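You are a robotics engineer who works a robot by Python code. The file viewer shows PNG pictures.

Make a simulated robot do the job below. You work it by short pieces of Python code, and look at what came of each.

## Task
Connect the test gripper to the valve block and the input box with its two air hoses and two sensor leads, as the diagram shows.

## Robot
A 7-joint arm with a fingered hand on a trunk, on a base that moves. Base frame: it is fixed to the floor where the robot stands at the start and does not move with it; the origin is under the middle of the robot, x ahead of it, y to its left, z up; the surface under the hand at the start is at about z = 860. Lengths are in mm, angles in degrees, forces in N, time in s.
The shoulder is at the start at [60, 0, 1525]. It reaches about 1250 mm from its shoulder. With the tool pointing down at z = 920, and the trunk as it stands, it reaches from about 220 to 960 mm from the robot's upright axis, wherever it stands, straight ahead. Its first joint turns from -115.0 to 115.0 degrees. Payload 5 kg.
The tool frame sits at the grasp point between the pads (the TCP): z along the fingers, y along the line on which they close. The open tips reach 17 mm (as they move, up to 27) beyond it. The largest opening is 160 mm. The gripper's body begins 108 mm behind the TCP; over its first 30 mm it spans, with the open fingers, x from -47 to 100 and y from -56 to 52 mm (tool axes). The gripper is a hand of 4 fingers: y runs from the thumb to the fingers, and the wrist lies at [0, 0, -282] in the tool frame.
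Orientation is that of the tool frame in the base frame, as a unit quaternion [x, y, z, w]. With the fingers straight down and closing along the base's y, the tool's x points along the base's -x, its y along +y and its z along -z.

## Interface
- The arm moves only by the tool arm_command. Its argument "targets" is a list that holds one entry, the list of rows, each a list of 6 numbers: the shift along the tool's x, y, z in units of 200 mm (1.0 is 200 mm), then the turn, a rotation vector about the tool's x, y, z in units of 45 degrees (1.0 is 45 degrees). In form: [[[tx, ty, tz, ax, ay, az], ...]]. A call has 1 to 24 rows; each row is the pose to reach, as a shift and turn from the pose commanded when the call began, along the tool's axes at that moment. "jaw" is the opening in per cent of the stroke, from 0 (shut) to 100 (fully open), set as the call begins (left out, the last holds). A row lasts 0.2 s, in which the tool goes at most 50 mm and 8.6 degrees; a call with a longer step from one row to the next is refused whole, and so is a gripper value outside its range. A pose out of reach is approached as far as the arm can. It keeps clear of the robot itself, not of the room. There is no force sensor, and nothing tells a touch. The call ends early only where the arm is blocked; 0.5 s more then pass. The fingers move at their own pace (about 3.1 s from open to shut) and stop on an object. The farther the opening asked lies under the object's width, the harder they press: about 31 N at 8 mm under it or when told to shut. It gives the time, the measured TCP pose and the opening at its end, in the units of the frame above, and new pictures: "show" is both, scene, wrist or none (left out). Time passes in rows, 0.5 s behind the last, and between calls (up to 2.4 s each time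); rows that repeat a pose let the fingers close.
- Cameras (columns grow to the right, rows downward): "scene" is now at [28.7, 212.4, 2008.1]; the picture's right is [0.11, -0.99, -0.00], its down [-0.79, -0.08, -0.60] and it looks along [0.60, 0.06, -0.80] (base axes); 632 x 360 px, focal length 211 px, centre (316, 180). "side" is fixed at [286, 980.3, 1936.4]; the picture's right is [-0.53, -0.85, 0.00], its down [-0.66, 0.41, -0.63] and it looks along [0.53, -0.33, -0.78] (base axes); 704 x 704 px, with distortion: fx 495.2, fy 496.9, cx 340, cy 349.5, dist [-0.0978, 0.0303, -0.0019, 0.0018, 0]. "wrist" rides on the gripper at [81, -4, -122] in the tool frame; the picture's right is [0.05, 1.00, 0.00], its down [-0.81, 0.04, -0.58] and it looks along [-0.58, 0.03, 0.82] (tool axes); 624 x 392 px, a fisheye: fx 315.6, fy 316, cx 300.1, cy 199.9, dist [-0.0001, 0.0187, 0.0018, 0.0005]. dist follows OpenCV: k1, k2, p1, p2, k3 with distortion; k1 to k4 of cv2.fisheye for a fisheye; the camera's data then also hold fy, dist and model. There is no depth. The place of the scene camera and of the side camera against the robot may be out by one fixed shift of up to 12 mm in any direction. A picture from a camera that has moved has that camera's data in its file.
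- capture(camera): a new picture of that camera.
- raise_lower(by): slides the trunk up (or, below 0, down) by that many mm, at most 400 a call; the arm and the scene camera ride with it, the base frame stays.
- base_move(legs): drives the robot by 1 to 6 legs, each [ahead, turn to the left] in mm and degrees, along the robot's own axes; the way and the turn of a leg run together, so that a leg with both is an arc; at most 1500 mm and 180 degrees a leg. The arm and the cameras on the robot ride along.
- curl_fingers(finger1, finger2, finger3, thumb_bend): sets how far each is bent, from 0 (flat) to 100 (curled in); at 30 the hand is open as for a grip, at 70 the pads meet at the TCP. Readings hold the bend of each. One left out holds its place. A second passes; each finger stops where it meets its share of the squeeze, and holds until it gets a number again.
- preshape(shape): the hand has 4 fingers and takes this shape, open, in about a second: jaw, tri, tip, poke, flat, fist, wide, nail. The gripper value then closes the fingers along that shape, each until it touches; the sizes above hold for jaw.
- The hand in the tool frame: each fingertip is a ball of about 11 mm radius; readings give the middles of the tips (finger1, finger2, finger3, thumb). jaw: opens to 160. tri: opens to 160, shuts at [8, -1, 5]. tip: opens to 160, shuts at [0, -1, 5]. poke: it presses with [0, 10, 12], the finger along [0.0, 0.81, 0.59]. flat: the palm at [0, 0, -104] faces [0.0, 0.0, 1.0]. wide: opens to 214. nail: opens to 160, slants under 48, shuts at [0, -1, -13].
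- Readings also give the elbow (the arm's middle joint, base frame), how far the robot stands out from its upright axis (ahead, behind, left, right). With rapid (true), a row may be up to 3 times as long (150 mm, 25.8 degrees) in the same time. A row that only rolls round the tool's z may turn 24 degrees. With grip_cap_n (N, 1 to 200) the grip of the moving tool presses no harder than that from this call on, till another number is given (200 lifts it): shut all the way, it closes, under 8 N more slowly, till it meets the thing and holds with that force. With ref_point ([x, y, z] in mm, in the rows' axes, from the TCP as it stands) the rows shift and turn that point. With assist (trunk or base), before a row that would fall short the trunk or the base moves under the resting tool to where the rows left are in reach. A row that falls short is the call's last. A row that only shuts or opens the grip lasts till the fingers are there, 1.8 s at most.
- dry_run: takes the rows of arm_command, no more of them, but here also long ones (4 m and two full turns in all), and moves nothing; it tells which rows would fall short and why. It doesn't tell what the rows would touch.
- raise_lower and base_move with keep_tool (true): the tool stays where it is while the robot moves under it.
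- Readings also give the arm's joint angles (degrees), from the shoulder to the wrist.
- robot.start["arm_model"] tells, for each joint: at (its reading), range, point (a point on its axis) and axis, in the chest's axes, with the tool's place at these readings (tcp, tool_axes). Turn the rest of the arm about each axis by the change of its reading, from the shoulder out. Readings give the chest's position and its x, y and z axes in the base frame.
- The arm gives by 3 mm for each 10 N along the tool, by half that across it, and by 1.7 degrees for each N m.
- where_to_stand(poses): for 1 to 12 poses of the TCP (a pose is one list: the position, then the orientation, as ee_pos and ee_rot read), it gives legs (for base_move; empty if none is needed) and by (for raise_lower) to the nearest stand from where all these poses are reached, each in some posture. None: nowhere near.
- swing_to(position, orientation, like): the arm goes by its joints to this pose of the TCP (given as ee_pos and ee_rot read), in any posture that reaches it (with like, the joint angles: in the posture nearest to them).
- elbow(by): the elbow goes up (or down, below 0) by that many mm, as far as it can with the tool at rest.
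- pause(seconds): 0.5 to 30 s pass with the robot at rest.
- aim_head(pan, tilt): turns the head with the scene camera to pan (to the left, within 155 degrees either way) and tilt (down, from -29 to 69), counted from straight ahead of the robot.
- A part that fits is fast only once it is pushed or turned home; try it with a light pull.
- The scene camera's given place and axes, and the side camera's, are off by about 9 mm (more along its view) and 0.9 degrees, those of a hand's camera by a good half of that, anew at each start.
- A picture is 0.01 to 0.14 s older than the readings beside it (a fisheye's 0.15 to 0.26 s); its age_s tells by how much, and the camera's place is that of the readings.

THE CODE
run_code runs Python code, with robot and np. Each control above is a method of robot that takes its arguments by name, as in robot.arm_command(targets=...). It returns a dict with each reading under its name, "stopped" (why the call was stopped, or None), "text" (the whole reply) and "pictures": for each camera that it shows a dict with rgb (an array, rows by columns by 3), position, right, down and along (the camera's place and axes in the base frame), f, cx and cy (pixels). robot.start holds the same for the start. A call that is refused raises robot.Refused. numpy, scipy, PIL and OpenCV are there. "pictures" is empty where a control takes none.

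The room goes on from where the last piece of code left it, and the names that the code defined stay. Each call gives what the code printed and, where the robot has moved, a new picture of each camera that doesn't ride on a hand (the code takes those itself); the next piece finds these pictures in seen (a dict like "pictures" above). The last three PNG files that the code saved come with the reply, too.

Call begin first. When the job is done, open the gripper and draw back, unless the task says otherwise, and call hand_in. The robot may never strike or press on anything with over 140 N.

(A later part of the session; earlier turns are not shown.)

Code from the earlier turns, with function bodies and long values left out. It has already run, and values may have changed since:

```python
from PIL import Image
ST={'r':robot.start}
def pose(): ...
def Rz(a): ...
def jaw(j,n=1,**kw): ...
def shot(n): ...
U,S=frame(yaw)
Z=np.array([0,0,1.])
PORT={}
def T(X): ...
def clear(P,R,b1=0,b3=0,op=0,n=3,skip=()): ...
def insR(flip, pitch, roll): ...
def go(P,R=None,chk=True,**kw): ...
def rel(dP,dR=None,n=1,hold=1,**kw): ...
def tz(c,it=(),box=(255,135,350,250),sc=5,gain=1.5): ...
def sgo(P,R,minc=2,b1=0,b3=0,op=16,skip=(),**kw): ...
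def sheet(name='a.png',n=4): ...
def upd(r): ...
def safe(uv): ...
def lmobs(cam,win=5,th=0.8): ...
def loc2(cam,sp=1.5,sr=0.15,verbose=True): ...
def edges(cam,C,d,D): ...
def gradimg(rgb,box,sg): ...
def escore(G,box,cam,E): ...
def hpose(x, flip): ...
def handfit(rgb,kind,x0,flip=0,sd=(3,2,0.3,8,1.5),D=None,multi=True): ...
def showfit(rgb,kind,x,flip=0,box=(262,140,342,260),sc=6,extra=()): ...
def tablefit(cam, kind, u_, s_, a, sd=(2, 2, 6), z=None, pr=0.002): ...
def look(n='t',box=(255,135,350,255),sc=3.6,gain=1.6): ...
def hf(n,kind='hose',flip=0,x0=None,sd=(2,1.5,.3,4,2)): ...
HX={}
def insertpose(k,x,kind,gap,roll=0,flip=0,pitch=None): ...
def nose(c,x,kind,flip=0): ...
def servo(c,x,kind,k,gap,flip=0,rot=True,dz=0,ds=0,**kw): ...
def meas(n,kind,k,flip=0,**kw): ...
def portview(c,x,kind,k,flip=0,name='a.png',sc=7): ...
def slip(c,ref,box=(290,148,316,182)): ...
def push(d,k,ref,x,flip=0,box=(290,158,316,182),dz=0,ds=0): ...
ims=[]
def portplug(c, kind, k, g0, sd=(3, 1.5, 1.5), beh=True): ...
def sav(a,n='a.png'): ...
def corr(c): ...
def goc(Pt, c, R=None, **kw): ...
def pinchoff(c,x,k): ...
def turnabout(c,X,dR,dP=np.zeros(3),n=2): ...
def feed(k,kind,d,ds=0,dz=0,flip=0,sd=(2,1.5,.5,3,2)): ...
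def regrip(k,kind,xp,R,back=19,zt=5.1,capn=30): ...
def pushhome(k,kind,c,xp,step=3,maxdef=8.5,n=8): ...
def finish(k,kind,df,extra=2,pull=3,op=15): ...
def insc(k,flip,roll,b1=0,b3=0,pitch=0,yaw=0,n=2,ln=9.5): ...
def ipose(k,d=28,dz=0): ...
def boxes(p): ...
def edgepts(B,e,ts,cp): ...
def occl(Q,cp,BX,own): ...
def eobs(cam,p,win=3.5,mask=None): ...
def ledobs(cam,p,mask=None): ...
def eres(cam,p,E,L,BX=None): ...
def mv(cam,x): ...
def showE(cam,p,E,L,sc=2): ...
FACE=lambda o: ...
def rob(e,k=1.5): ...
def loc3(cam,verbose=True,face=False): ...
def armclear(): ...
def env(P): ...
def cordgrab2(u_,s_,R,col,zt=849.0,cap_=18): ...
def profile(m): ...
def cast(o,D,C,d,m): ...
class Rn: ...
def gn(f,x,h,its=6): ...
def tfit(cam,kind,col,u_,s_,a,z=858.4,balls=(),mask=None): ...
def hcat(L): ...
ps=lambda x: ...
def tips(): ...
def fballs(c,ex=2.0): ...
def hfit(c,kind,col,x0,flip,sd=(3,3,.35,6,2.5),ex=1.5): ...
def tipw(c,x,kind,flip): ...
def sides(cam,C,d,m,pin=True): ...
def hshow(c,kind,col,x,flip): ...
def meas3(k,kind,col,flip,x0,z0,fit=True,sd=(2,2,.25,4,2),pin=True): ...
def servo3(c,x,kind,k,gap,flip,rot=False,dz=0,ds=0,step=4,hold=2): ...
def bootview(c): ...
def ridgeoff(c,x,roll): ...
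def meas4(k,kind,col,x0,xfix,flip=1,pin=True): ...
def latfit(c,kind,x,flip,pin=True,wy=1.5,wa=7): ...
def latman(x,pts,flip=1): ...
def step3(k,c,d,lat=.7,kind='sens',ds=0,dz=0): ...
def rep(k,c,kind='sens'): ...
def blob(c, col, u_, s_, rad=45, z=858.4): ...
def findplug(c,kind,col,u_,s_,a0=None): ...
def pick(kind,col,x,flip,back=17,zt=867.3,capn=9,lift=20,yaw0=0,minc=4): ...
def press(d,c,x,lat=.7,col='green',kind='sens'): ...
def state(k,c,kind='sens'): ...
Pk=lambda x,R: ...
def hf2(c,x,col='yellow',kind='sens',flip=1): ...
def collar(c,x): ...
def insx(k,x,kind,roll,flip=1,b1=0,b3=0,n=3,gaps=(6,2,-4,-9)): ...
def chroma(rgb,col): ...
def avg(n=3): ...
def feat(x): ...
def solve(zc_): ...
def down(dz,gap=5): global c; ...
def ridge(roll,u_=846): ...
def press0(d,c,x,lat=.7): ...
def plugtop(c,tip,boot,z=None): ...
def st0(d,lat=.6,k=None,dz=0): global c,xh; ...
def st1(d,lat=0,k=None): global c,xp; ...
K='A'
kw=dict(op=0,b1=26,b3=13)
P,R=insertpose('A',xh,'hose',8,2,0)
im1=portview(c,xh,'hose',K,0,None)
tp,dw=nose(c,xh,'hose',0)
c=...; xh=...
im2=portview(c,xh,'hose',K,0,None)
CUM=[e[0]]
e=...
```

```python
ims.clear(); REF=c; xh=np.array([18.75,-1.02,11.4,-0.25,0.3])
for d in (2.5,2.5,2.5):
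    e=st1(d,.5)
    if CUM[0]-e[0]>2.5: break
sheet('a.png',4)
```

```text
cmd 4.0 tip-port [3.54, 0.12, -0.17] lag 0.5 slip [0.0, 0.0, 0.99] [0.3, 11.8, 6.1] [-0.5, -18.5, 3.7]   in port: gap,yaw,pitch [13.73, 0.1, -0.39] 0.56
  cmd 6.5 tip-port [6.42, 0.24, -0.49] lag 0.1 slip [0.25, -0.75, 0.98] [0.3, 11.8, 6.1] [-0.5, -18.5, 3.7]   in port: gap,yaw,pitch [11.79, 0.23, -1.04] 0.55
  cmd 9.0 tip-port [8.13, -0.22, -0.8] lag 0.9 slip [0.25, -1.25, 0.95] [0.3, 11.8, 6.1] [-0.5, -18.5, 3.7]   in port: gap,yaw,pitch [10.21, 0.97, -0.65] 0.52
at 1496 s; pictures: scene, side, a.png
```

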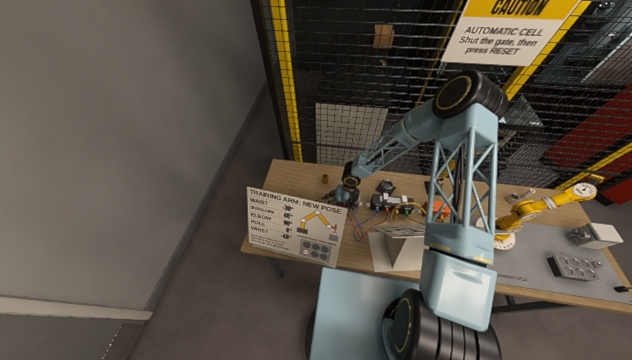

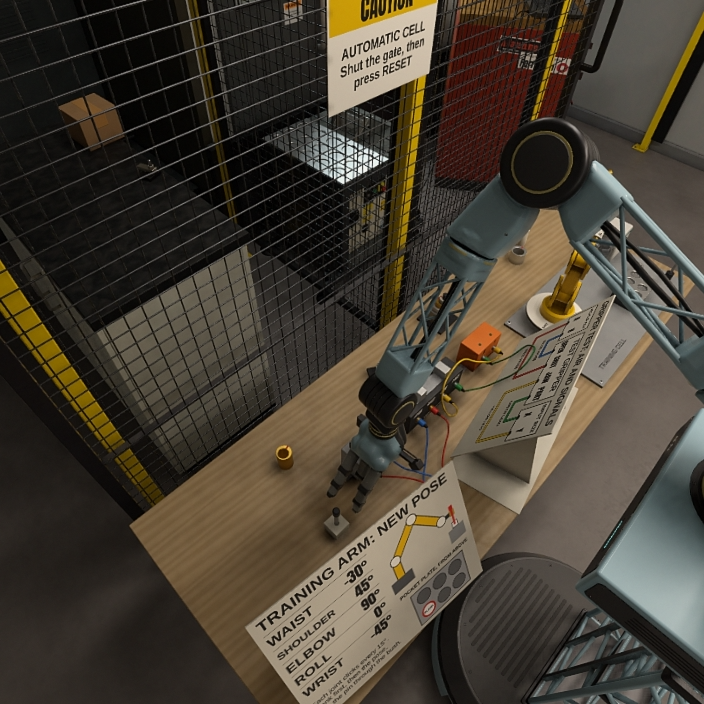

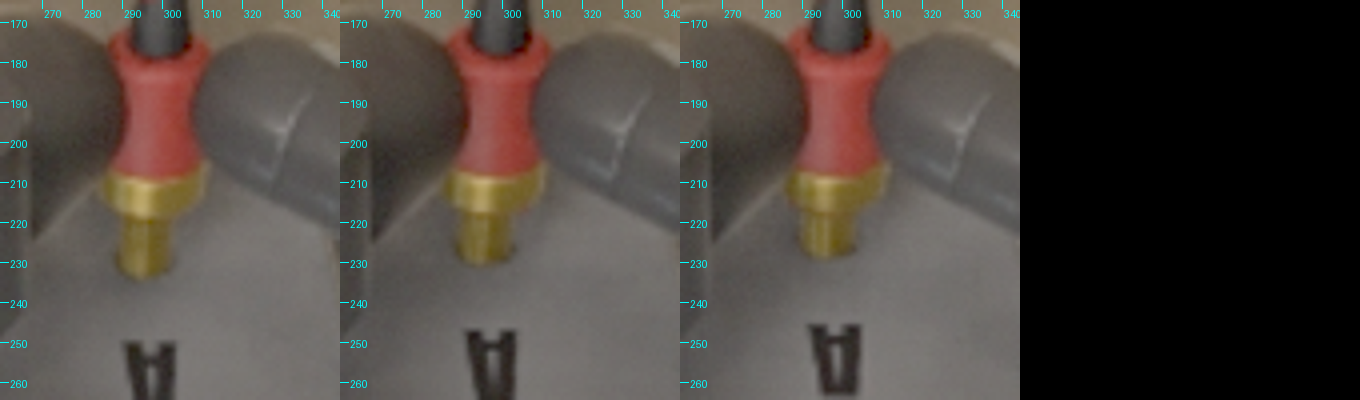

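```python
ims.clear()
for d in (2,2):
    e=st1(d,.6)
    if CUM[0]-e[0]>2.5 or abs(slip(c,REF,box=(290,170,316,218))[1])>3.5: break
sheet('a.png',4)
```

```text
cmd 11.0 tip-port [10.35, -0.5, 0.36] lag 0.7 slip [0.25, -1.25, 0.87] [0.3, 11.8, 6.1] [-0.5, -18.5, 3.7]   in port: gap,yaw,pitch [7.29, 1.14, -0.79] 0.52
  cmd 13.0 tip-port [11.36, 0.01, -0.01] lag 1.7 slip [0.25, -1.75, 0.82] [0.3, 11.8, 6.1] [-0.5, -18.5, 3.7]   in port: gap,yaw,pitch [6.58, 0.24, -0.75] 0.51
at 1498 s; pictures: scene, side, a.png
```

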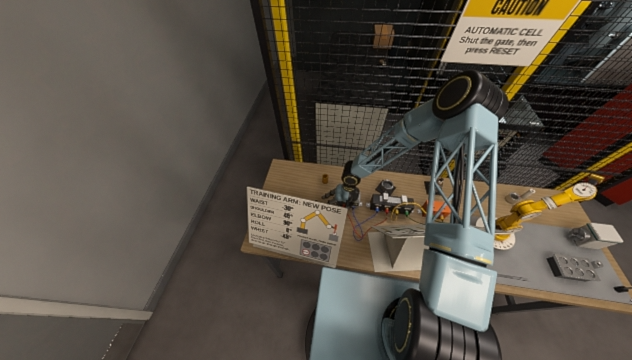

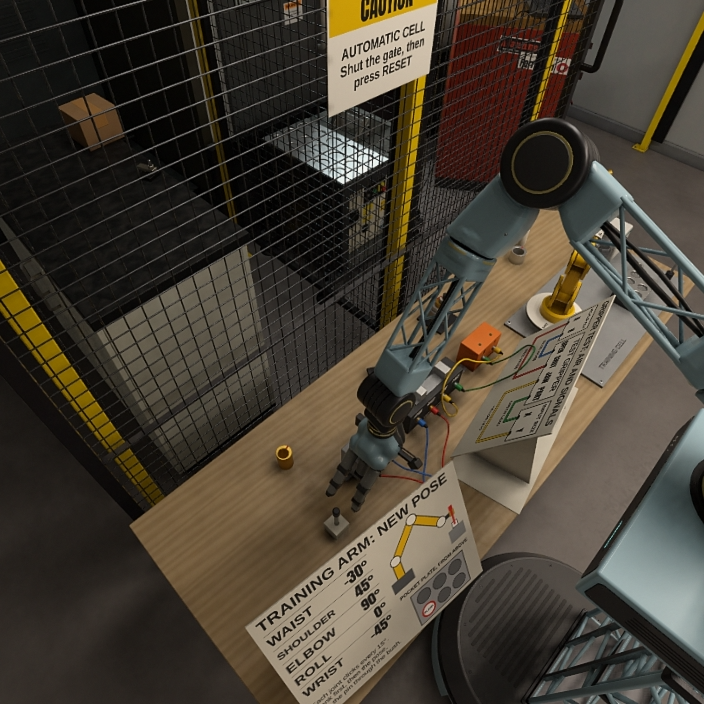

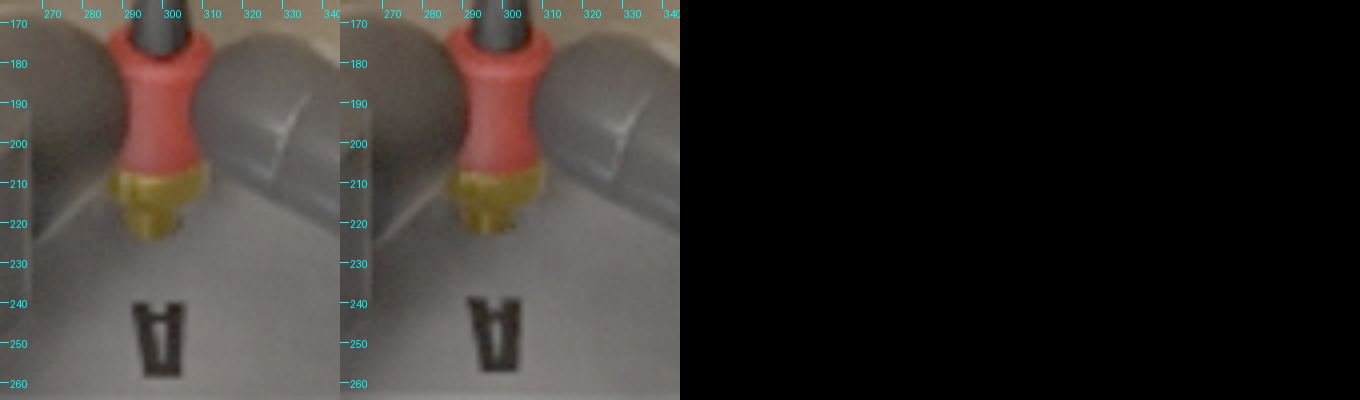

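```python
P,R=pose()
for b in (26,20,15,10,5,0): print(b,clear(P,R,b,min(b,13),14,n=4))
for yaw in (0,3,5):
  for roll in (2,4):
    for pitch in (0,4,8):
        Rr=Rz(yaw)@insR(0,pitch,roll)
        o=[]
        for g in (6.5,0.5):
            Pt=PORT['A']-(g+19)*U-Rr@np.array([0,-1,5.8])
            o.append([q for q in clear(Pt,Rr,0,0,8,n=4) if q[1] in('lever','plugB','valve','sol')][:3])
        print(yaw,roll,pitch,[[(a,b,str(c_)) for a,b,c_ in q] for q in o])
```

```text
26 [(3.6, 'plugB', 'th'), (9.6, 'valve', 'th'), (17.1, 'sol', 'th'), (31.4, 'lever', 'f1')]
20 [(3.6, 'plugB', 'th'), (9.6, 'valve', 'th'), (17.1, 'sol', 'th'), (26.6, 'lever', 'f1')]
15 [(3.6, 'plugB', 'th'), (9.6, 'valve', 'th'), (17.1, 'sol', 'th'), (20.8, 'lever', 'f1')]
10 [(3.6, 'plugB', 'th'), (9.6, 'valve', 'th'), (15.1, 'lever', 'f1'), (17.1, 'sol', 'th')]
5 [(3.6, 'plugB', 'th'), (9.4, 'lever', 'f1'), (9.6, 'valve', 'th'), (17.1, 'sol', 'th')]
0 [(3.6, 'plugB', 'th'), (3.9, 'lever', 'f1'), (9.6, 'valve', 'th'), (17.1, 'sol', 'th')]
0 2 0 [[(3.2, 'plugB', 'th'), (4.2, 'lever', 'f1'), (11.7, 'valve', 'th')], [(2.2, 'lever', 'f1'), (2.4, 'plugB', 'th'), (5.7, 'valve', 'th')]]
0 2 4 [[(3.3, 'plugB', 'th'), (4.8, 'lever', 'f1'), (13.6, 'valve', 'th')], [(2.4, 'plugB', 'th'), (2.5, 'lever', 'f1'), (7.6, 'valve', 'th')]]
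0 2 8 [[(3.5, 'plugB', 'th'), (5.4, 'lever', 'f1'), (13.7, 'valve', 'th')], [(2.4, 'plugB', 'th'), (2.9, 'lever', 'f1'), (7.7, 'valve', 'th')]]
0 4 0 [[(2.3, 'plugB', 'th'), (5.0, 'lever', 'f1'), (11.7, 'valve', 'th')], [(1.5, 'plugB', 'th'), (3.0, 'lever', 'f1'), (5.7, 'valve', 'th')]]
0 4 4 [[(2.5, 'plugB', 'th'), (5.5, 'lever', 'f1'), (13.6, 'valve', 'th')], [(1.5, 'plugB', 'th'), (3.3, 'lever', 'f1'), (7.6, 'valve', 'th')]]
0 4 8 [[(2.8, 'plugB', 'th'), (6.1, 'lever', 'f1'), (13.7, 'valve', 'th')], [(1.5, 'plugB', 'th'), (3.6, 'lever', 'f1'), (7.7, 'valve', 'th')]]
3 2 0 [[(2.9, 'plugB', 'th'), (9.1, 'lever', 'f1'), (9.4, 'valve', 'th')], [(2.5, 'plugB', 'th'), (3.4, 'valve', 'th'), (6.0, 'lever', 'f1')]]
3 2 4 [[(3.0, 'plugB', 'th'), (10.0, 'lever', 'f1'), (12.0, 'valve', 'th')], [(2.4, 'plugB', 'th'), (6.0, 'valve', 'th'), (6.7, 'lever', 'f1')]]
3 2 8 [[(3.1, 'plugB', 'th'), (10.8, 'lever', 'f1'), (12.5, 'valve', 'th')], [(2.4, 'plugB', 'th'), (6.5, 'valve', 'th'), (7.3, 'lever', 'f1')]]
3 4 0 [[(1.9, 'plugB', 'th'), (9.1, 'valve', 'th'), (9.8, 'lever', 'f1')], [(1.5, 'plugB', 'th'), (3.2, 'valve', 'th'), (6.8, 'lever', 'f1')]]
3 4 4 [[(2.1, 'plugB', 'th'), (10.6, 'lever', 'f1'), (12.0, 'valve', 'th')], [(1.5, 'plugB', 'th'), (6.0, 'valve', 'th'), (7.4, 'lever', 'f1')]]
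3 4 8 [[(2.3, 'plugB', 'th'), (11.4, 'lever', 'f1'), (12.5, 'valve', 'th')], [(1.4, 'plugB', 'th'), (6.5, 'valve', 'th'), (8.0, 'lever', 'f1')]]
5 2 0 [[(2.8, 'plugB', 'th'), (7.8, 'valve', 'th'), (12.9, 'lever', 'f1')], [(1.8, 'valve', 'th'), (2.5, 'plugB', 'th'), (9.0, 'sol', 'th')]]
5 2 4 [[(2.8, 'plugB', 'th'), (10.5, 'valve', 'th'), (13.9, 'lever', 'f1')], [(2.5, 'plugB', 'th'), (4.5, 'valve', 'th'), (10.1, 'lever', 'f1')]]
5 2 8 [[(2.9, 'plugB', 'th'), (11.6, 'valve', 'th'), (14.8, 'lever', 'f1')], [(2.4, 'plugB', 'th'), (5.6, 'valve', 'th'), (10.9, 'lever', 'f1')]]
5 4 0 [[(1.8, 'plugB', 'th'), (7.4, 'valve', 'th'), (13.5, 'lever', 'f1')], [(1.5, 'valve', 'th'), (1.6, 'plugB', 'th'), (8.8, 'sol', 'th')]]
5 4 4 [[(1.9, 'plugB', 'th'), (10.4, 'valve', 'th'), (14.5, 'lever', 'f1')], [(1.5, 'plugB', 'th'), (4.4, 'valve', 'th'), (10.8, 'lever', 'f1')]]
5 4 8 [[(2.0, 'plugB', 'th'), (11.6, 'valve', 'th'), (15.3, 'lever', 'f1')], [(1.4, 'plugB', 'th'), (5.6, 'valve', 'th'), (11.5, 'lever', 'f1')]]
at 1498 s; pictures: none, as the robot has not moved
```

```python
rel(-1*U,n=1)
r=upd(robot.curl_fingers(finger2=62,thumb_bend=64))
ims.clear(); c=loc2(look('g'),verbose=False); xp,img=portplug(c,'hose','A',6.6)
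print(ST['r']['fingertips'],ST['r']['bend'])
Image.fromarray(img).save('b.png'); Image.fromarray(c['rgb']).resize((1248,784)).save('a.png')
```

```text
g 1499.6 [787.6 493.5 904.3] 97.3 [-0.6, 22.6, 5.5] [-0.3, -25.0, 3.3] [33.0, 64.0, 15.0, 64.0]
   in port: gap,yaw,pitch [6.77, 0.4, -0.27] 0.54
[[30.3, 84.1, 6.1], [-0.6, 22.6, 5.5], [-31.1, 108.2, -0.5], [-0.3, -25.0, 3.3]] [33.0, 64.0, 15.0, 64.0]
at 1500 s; pictures: scene, side, b.png, a.png
```

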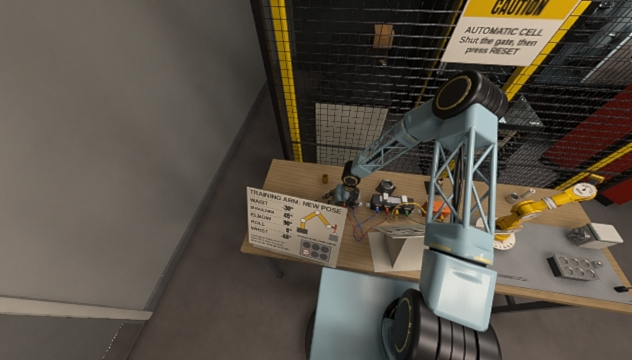

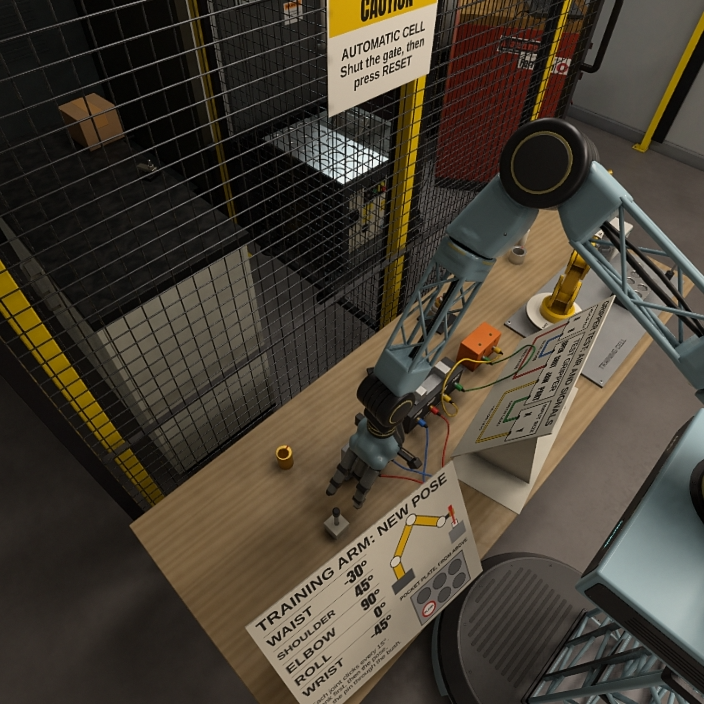

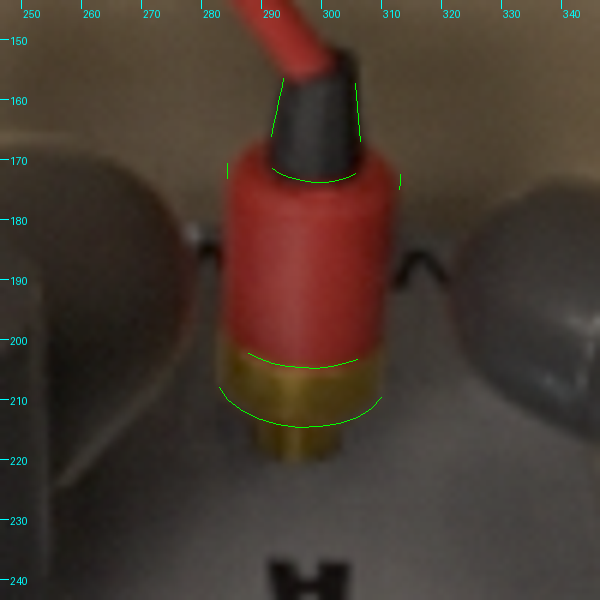

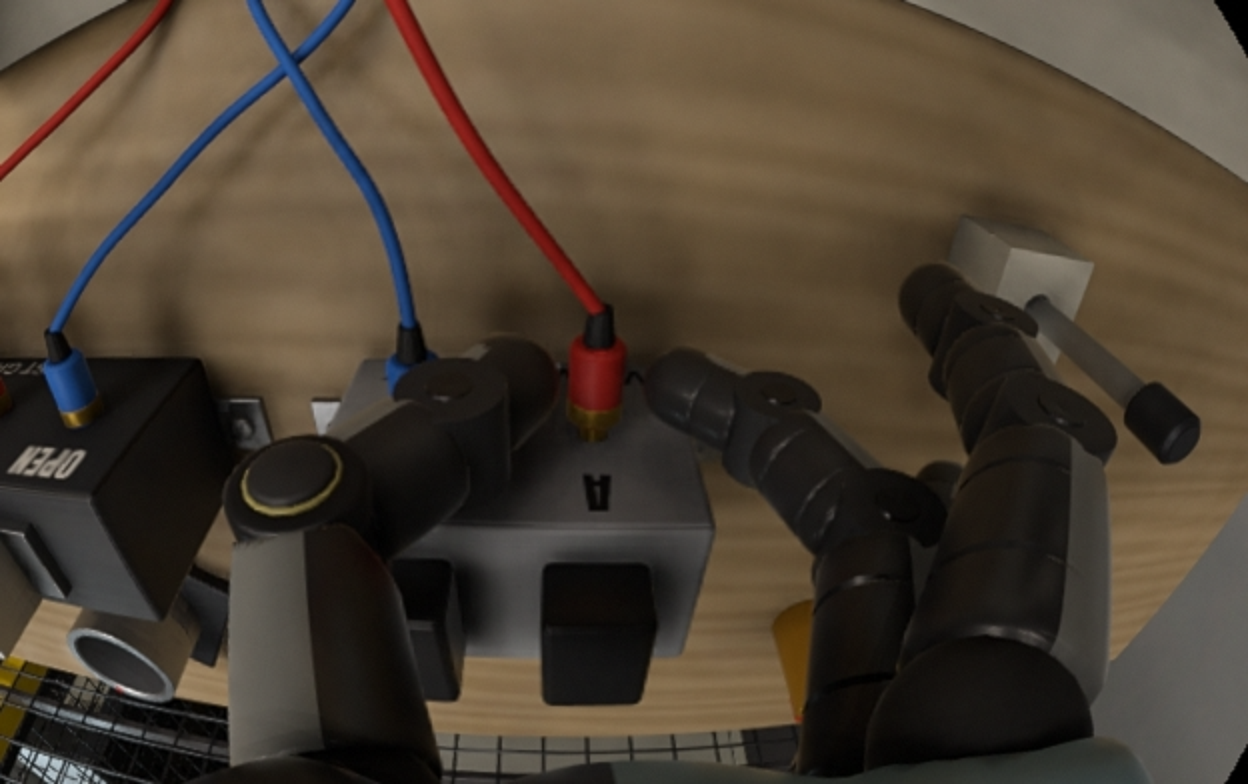

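```python
Rr=Rz(5)@insR(0,6,2)
Pt=PORT['A']-(xp[0]+19)*U-Rr@np.array([0,-1,5.8])
print(clear(Pt,Rr,0,0,8,n=4))
go(Pt,Rr,step=4,hold=1); ims.clear(); c=loc2(look('g'),verbose=False); e=Pt-c['P']; print('err',T(e))
if np.linalg.norm(e)>0.9: rel(e,n=1); c=loc2(look('g'),verbose=False); print('err',T(Pt-c['P']))
xp,img=portplug(c,'hose','A',xp[0])
print(clear(c['P'],c['R'],0,0,0,n=4) if 'R' in c else c.keys())
Image.fromarray(img).save('b.png'); Image.fromarray(c['rgb']).resize((1248,784)).save('a.png')
```

```text
[(2.9, 'plugB', 'th'), (11.8, 'valve', 'th'), (14.6, 'lever', 'f1'), (21.3, 'sol', 'th')]
g 1500.7 [785.2 491.4 900. ] 91.0 [0.2, 25.3, 6.2] [-0.3, -25.0, 3.3] [37.0, 62.0, 15.0, 64.0]
err [-0.5  1.4  0.1]
g 1501.6 [785.5 492.7 899.3] 86.4 [0.2, 25.3, 6.2] [-0.3, -25.0, 3.3] [39.0, 62.0, 15.0, 64.0]
err [-0.8  0.1  0.1]
   in port: gap,yaw,pitch [7.45, 0.05, -1.29] 0.58
[(5.8, 'plugB', 'th'), (11.4, 'valve', 'th'), (13.9, 'lever', 'f1'), (20.8, 'sol', 'th')]
at 1502 s; pictures: scene, side, b.png, a.png
```

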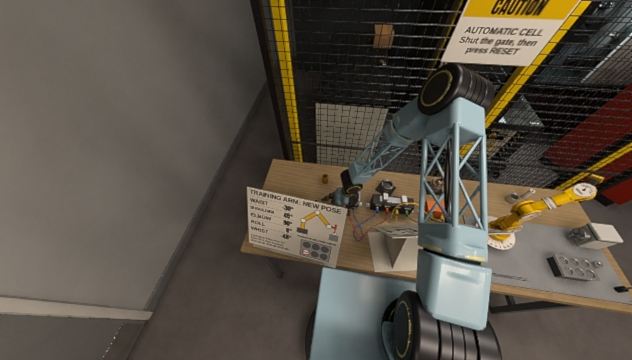

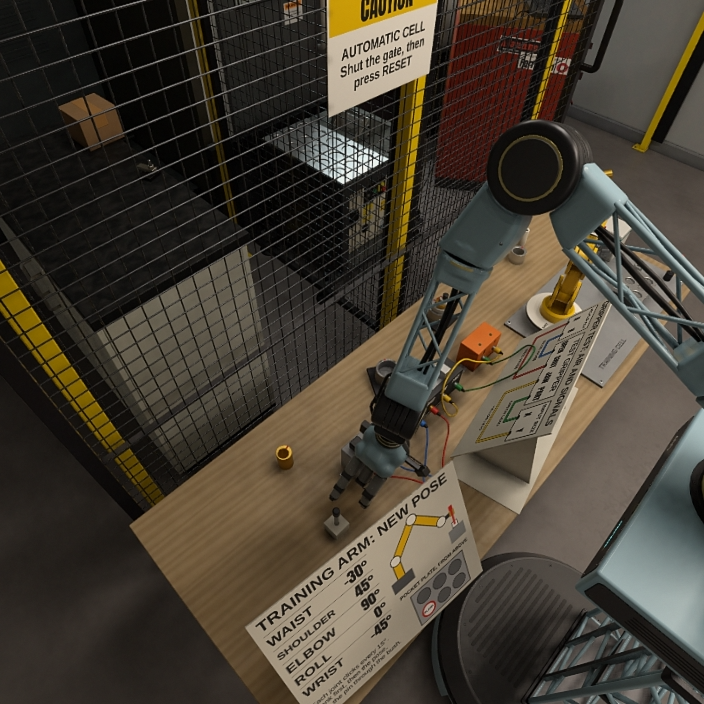

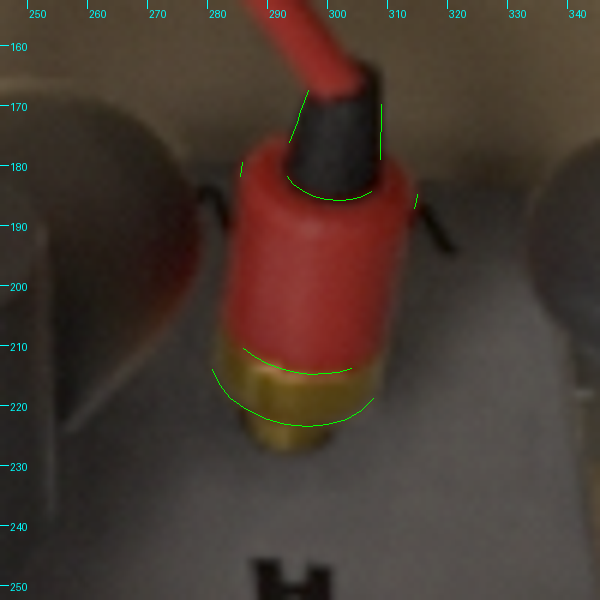

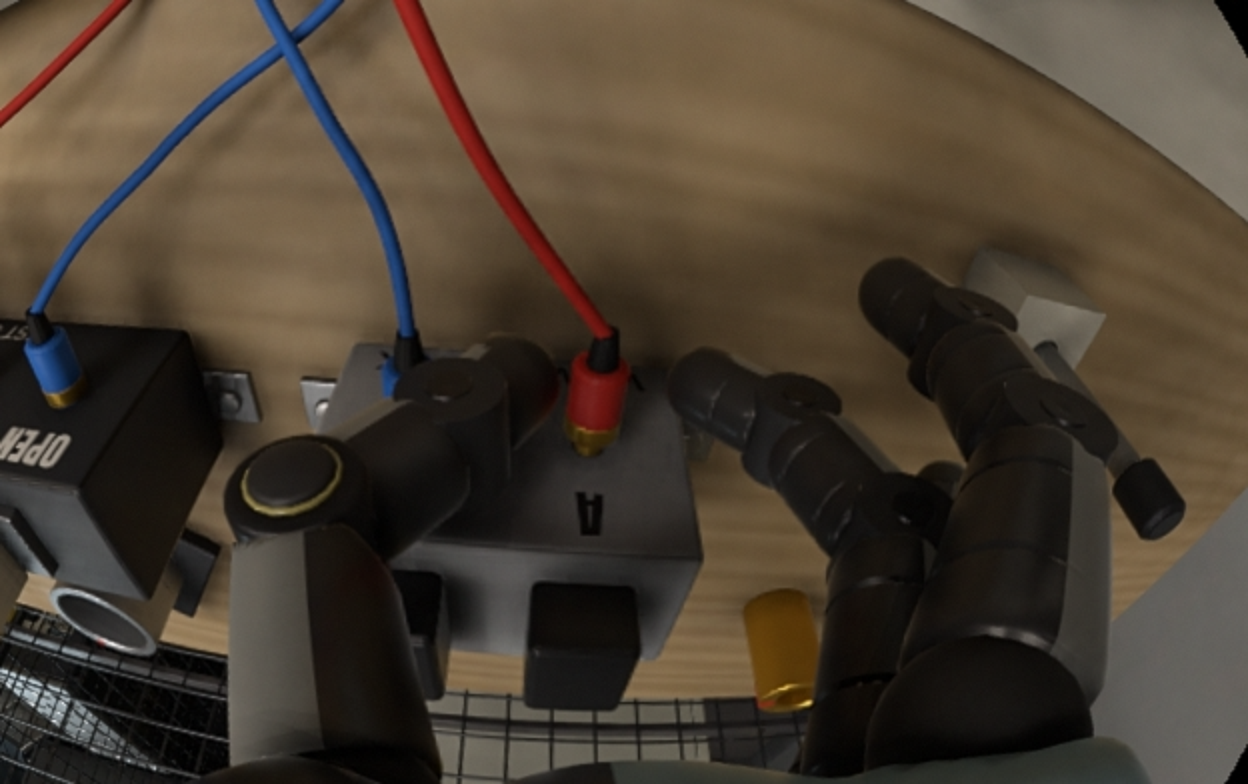

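```python
jaw(0,1,grip_cap_n=30); ims.clear(); c=loc2(look('g'),verbose=False)
Image.fromarray(c['rgb']).resize((1248,784)).save('a.png')
upd(robot.curl_fingers(finger1=14,finger3=0)); c=loc2(look('g'),verbose=False); xp,img=portplug(c,'hose','A',7)
Image.fromarray(img).save('b.png'); Image.fromarray(c['rgb']).resize((1248,784)).save('c.png')
print(T(c['P']), c['R'].T@(PORT['A']-(xp[0]+19)*U-c['P']))
```

```text
g 1502.3 [785.5 492.6 899.3] 18.6 [0.1, 20.7, 6.0] [0.2, -20.1, 4.3] [2.0, 65.0, 5.0, 66.0]
g 1503.6 [785.4 492.9 899.3] 120.7 [0.1, 13.5, 7.1] [0.9, -21.2, 3.7] [14.0, 68.0, 1.0, 66.0]
   in port: gap,yaw,pitch [7.51, 0.86, -0.08] 0.55
[784.9 493.2 898.3] [ 1.5 -0.8  5.5]
at 1504 s; pictures: scene, side, a.png, b.png, c.png
```

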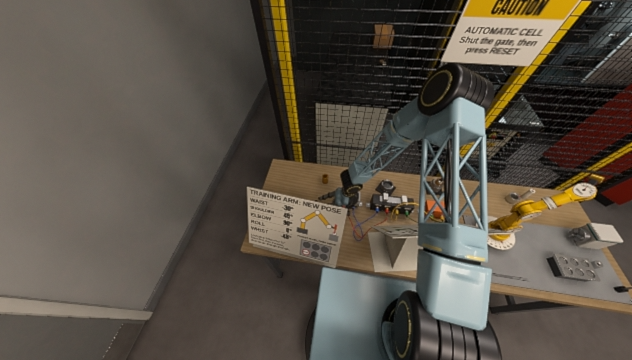

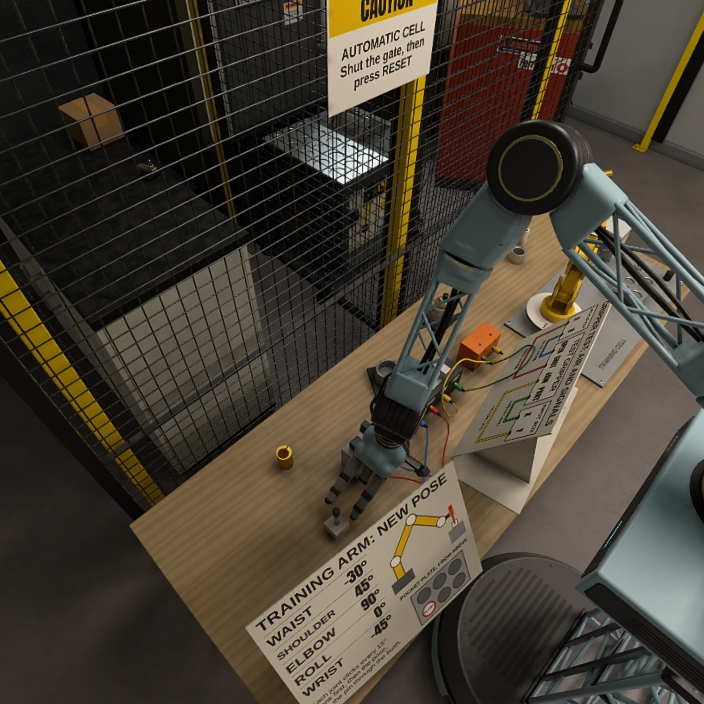

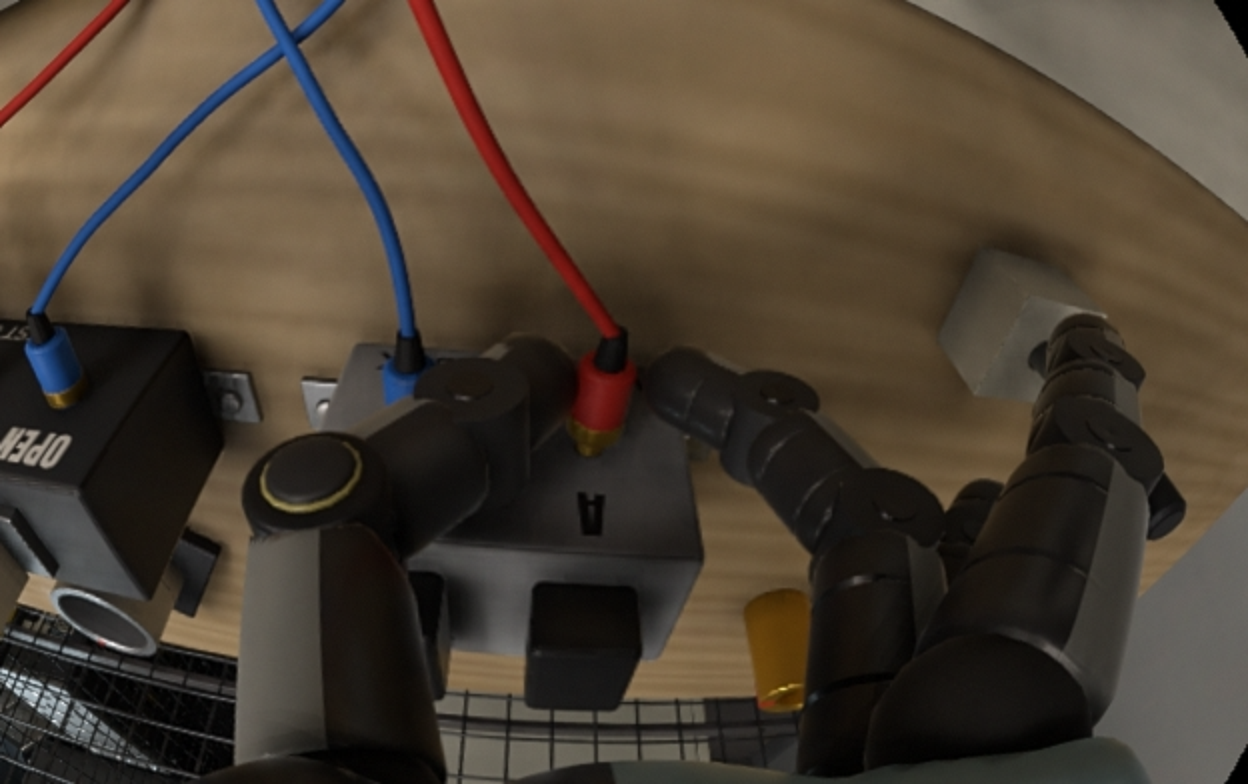

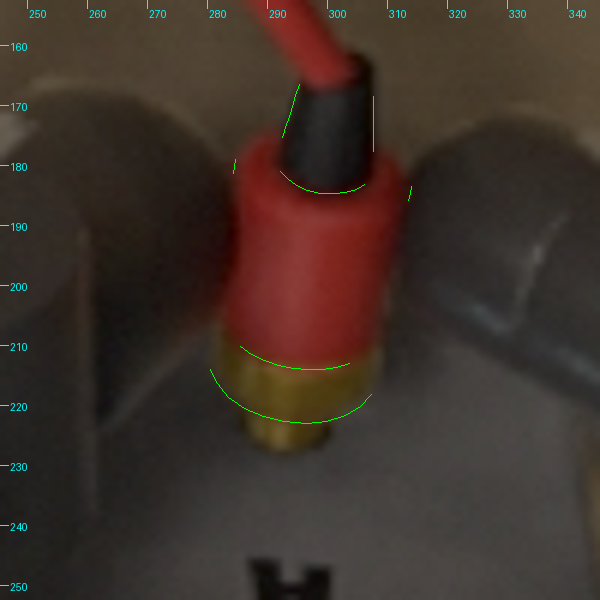

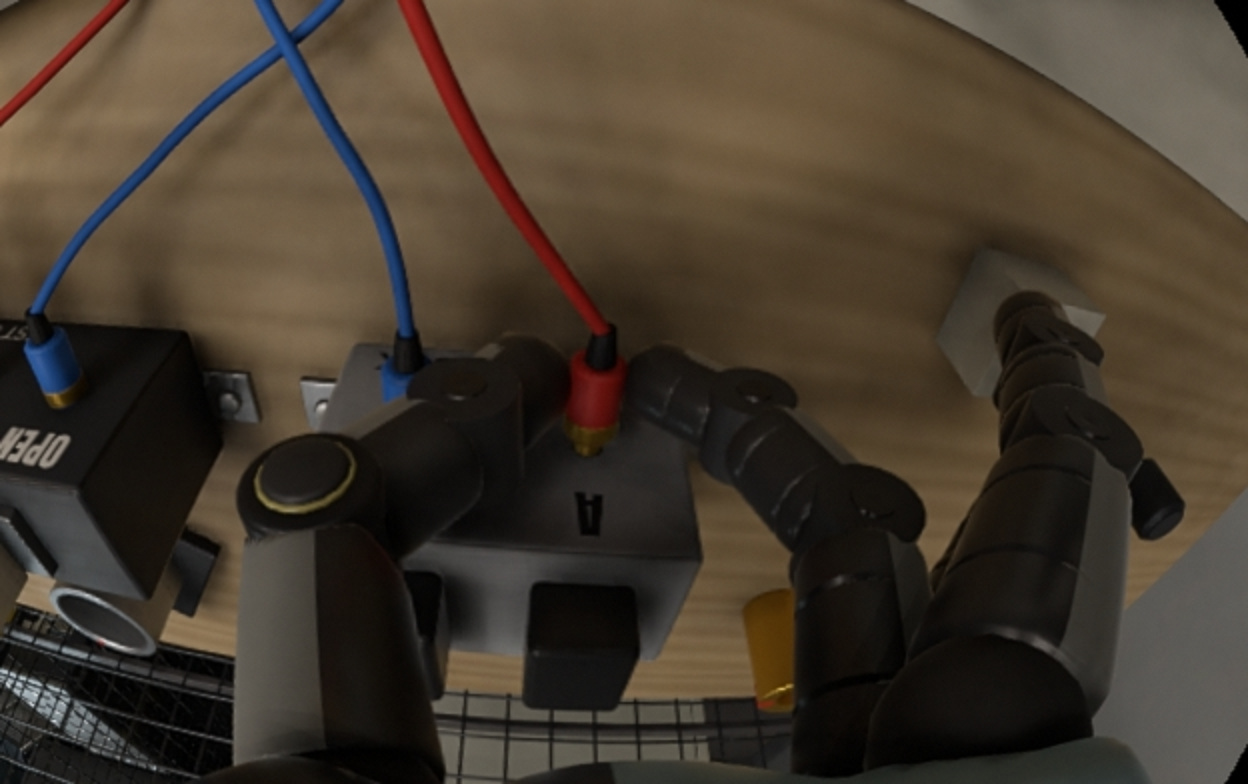

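```python
REF=c; u0=T(c['P'])[0]; tot=0; ims.clear()
def ph(d,k='A'):
    global c,xp,tot
    rel(d*U,n=2); tot+=d; c=loc2(shot('h'),verbose=False); mv=T(c['P'])[0]-u0
    print('cmd',round(tot,1),'moved',round(mv,1),'lag',round(tot-mv,1),T(c['P']),'slip',np.array(slip(c,REF,box=(288,170,314,205))).tolist(),ST['r']['fingertips'][1],ST['r']['fingertips'][3],end='')
    xp,img=portplug(c,'hose',k,max(xp[0]-max(d,0)*.5,.5)); ims.append(tz(c,box=(255,155,345,255),sc=4,gain=2.2)); return tot-mv
for d in (3,3,3):
    if ph(d)>6: break
sheet('a.png',4)
```

```text
cmd 3 moved 1.1 lag 1.9 [786.1 493.5 898.2] slip [-0.25, -1.75, 0.99] [0.1, 13.5, 7.1] [0.9, -21.2, 3.7]   in port: gap,yaw,pitch [7.71, 0.9, 0.07] 0.57
cmd 6 moved 5.9 lag 0.1 [790.8 493.5 898.9] slip [0.75, -10.25, 0.95] [0.1, 13.5, 7.1] [0.9, -21.2, 3.7]   in port: gap,yaw,pitch [7.45, 1.06, -0.08] 0.54
cmd 9 moved 7.0 lag 2.0 [792.  493.7 898.6] slip [0.5, -11.75, 0.95] [0.1, 13.5, 7.1] [0.9, -21.2, 3.7]   in port: gap,yaw,pitch [7.76, 1.12, -0.3] 0.53
at 1506 s; pictures: scene, side, a.png
```

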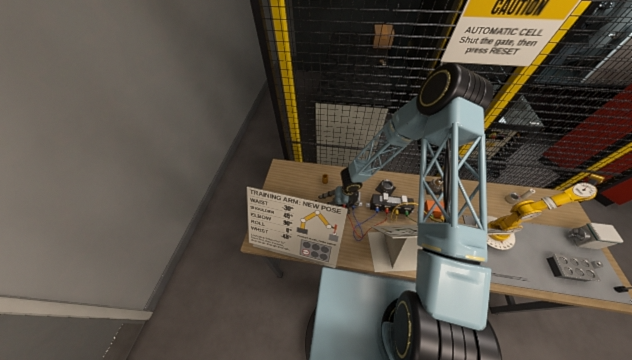

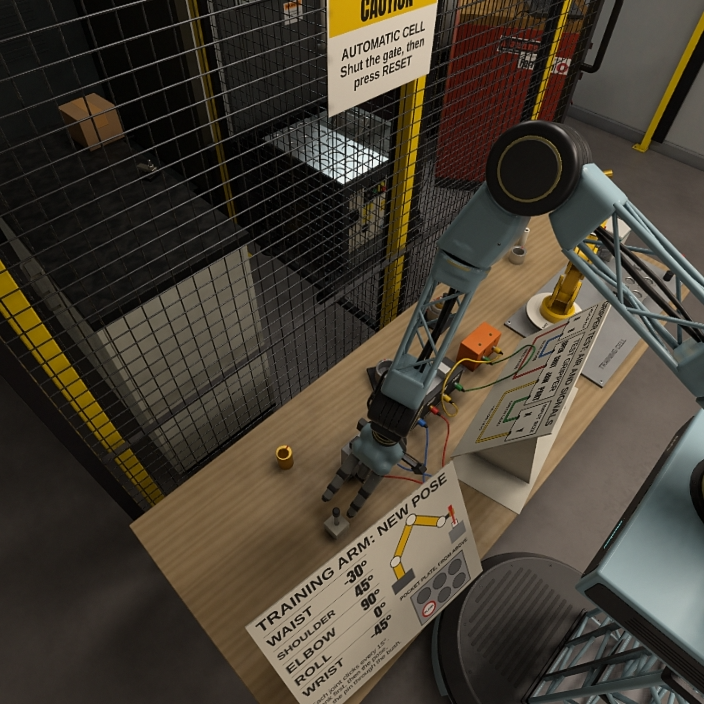

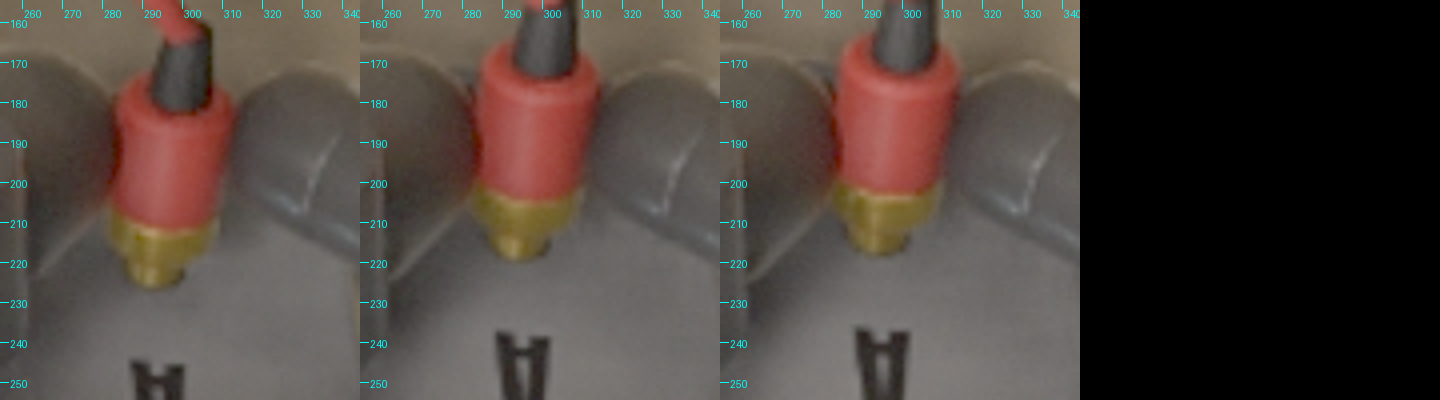

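```python
upd(robot.curl_fingers(finger2=65,thumb_bend=64))
ims.clear(); c=loc2(look('g'),verbose=False); xp,img=portplug(c,'hose','A',7.5)
Pt=PORT['A']-(xp[0]+19)*U-Rr@np.array([0,-1,5.8])
rel(Pt-c['P'],n=3); c=loc2(look('g'),verbose=False); e=Pt-c['P']; print('err',T(e))
if np.linalg.norm(e)>0.9: rel(e,n=1); c=loc2(look('g'),verbose=False); print('err',T(Pt-c['P']))
print(clear(c['P'],c['R'],0,0,0,n=4))
jaw(0,6,grip_cap_n=30); c=loc2(look('g'),verbose=False)
jaw(0,4); c=loc2(look('g'),verbose=False); xp,img=portplug(c,'hose','A',7)
Image.fromarray(img).save('b.png'); Image.fromarray(c['rgb']).resize((1248,784)).save('c.png')
print(T(c['P']), c['R'].T@(PORT['A']-(xp[0]+19)*U-c['P']))
```

```text
g 1507.0 [793.2 494.2 899.9] 124.7 [0.3, 21.5, 6.3] [0.4, -24.9, 3.9] [14.0, 65.0, 0.0, 63.0]
   in port: gap,yaw,pitch [7.79, 0.9, -0.33] 0.54
g 1507.9 [783.3 492.6 899.3] 124.4 [0.3, 21.5, 6.3] [0.4, -24.9, 3.9] [14.0, 65.0, 0.0, 64.0]
err [-1.9  0.3 -1.1]
g 1508.4 [780.9 492.8 898.9] 124.4 [0.3, 21.5, 6.3] [0.4, -24.9, 3.9] [14.0, 65.0, 0.0, 64.0]
err [ 0.3  0.5 -0.3]
[(6.1, 'plugB', 'th'), (13.6, 'valve', 'th'), (15.5, 'lever', 'f1'), (22.9, 'sol', 'th')]
g 1510.1 [781.1 492.5 898.8] 10.9 [0.0, 13.3, 4.8] [-0.2, -18.6, 3.1] [17.0, 69.0, 15.0, 67.0]
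g 1511.2 [781.1 492.5 898.8] 10.9 [0.0, 13.3, 4.8] [-0.2, -18.6, 3.1] [26.0, 69.0, 26.0, 66.0]
   in port: gap,yaw,pitch [7.28, 0.61, -0.26] 0.5
[781.2 492.3 897.5] [-2.6 -0.2  5.1]
at 1511 s; pictures: scene, side, b.png, c.png
```

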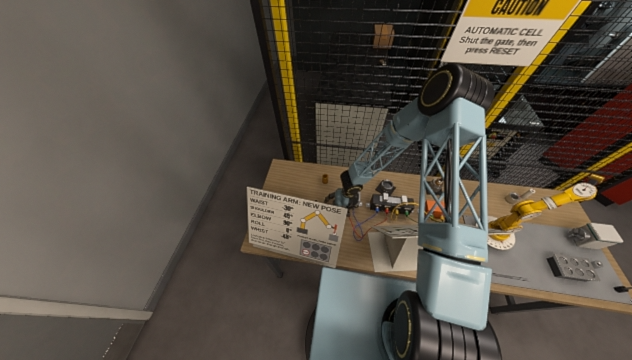

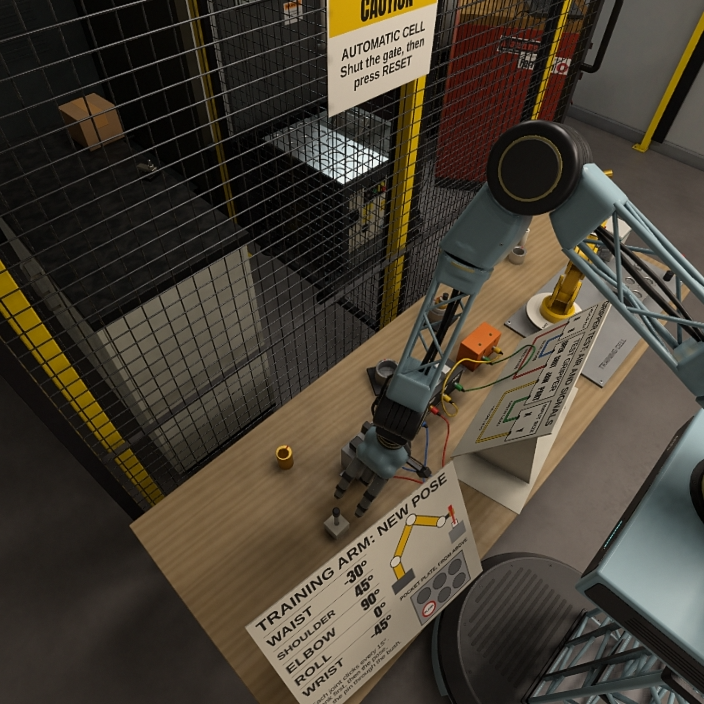

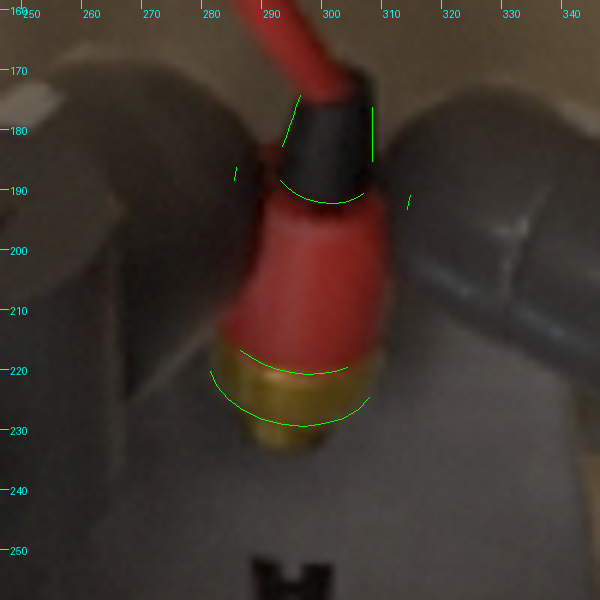

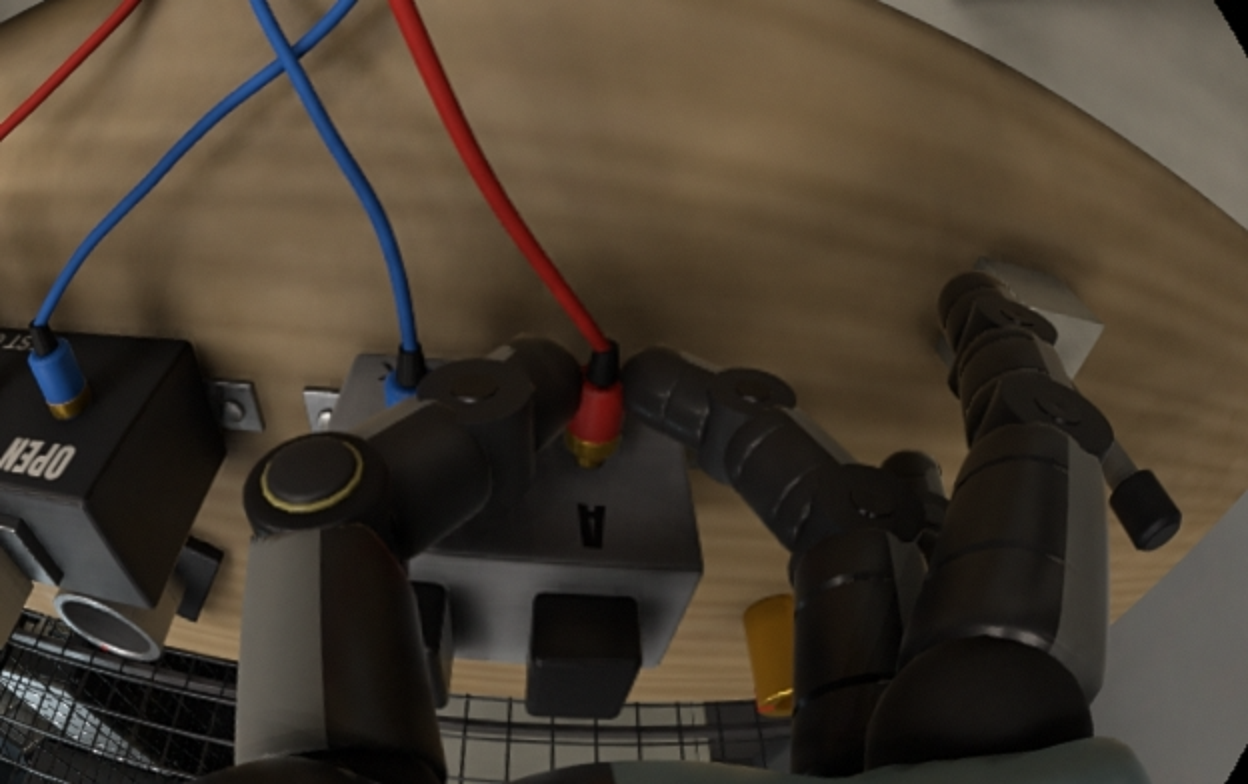

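```python
upd(robot.curl_fingers(finger1=20,finger3=8)); ims.clear()
c=loc2(shot('h'),verbose=False); REF=c; u0=T(c['P'])[0]; tot=0; print(ST['r']['bend'],ST['r']['fingertips'])
for d in (3,3,3,2.5):
    if ph(d)>7 or abs(slip(c,REF,box=(288,170,314,205))[1])>5: break
sheet('a.png',4)
```

```text
[20.0, 69.0, 8.0, 67.0] [[30.9, 103.4, -0.3], [0.0, 13.3, 4.8], [-30.0, 117.1, -8.9], [-0.2, -18.6, 3.1]]
cmd 3 moved 0.4 lag 2.6 [781.5 492.4 897.8] slip [0.0, -0.25, 0.99] [0.0, 13.3, 4.8] [-0.2, -18.6, 3.1]   in port: gap,yaw,pitch [7.23, 0.4, -0.67] 0.53
cmd 6 moved 2.1 lag 3.9 [783.2 492.8 897.5] slip [0.0, -0.75, 0.98] [0.0, 13.3, 4.8] [-0.2, -18.6, 3.1]   in port: gap,yaw,pitch [5.9, -0.22, -0.76] 0.54
cmd 9 moved 4.1 lag 4.9 [785.2 492.6 896.8] slip [0.0, -0.5, 0.96] [0.0, 13.3, 4.8] [-0.2, -18.6, 3.1]   in port: gap,yaw,pitch [4.47, 0.44, -0.61] 0.54
cmd 11.5 moved 7.6 lag 3.9 [788.7 492.6 896.9] slip [0.25, -1.0, 0.95] [0.0, 13.3, 4.8] [-0.2, -18.6, 3.1]   in port: gap,yaw,pitch [0.92, 0.24, -0.69] 0.53
at 1515 s; pictures: scene, side, a.png
```

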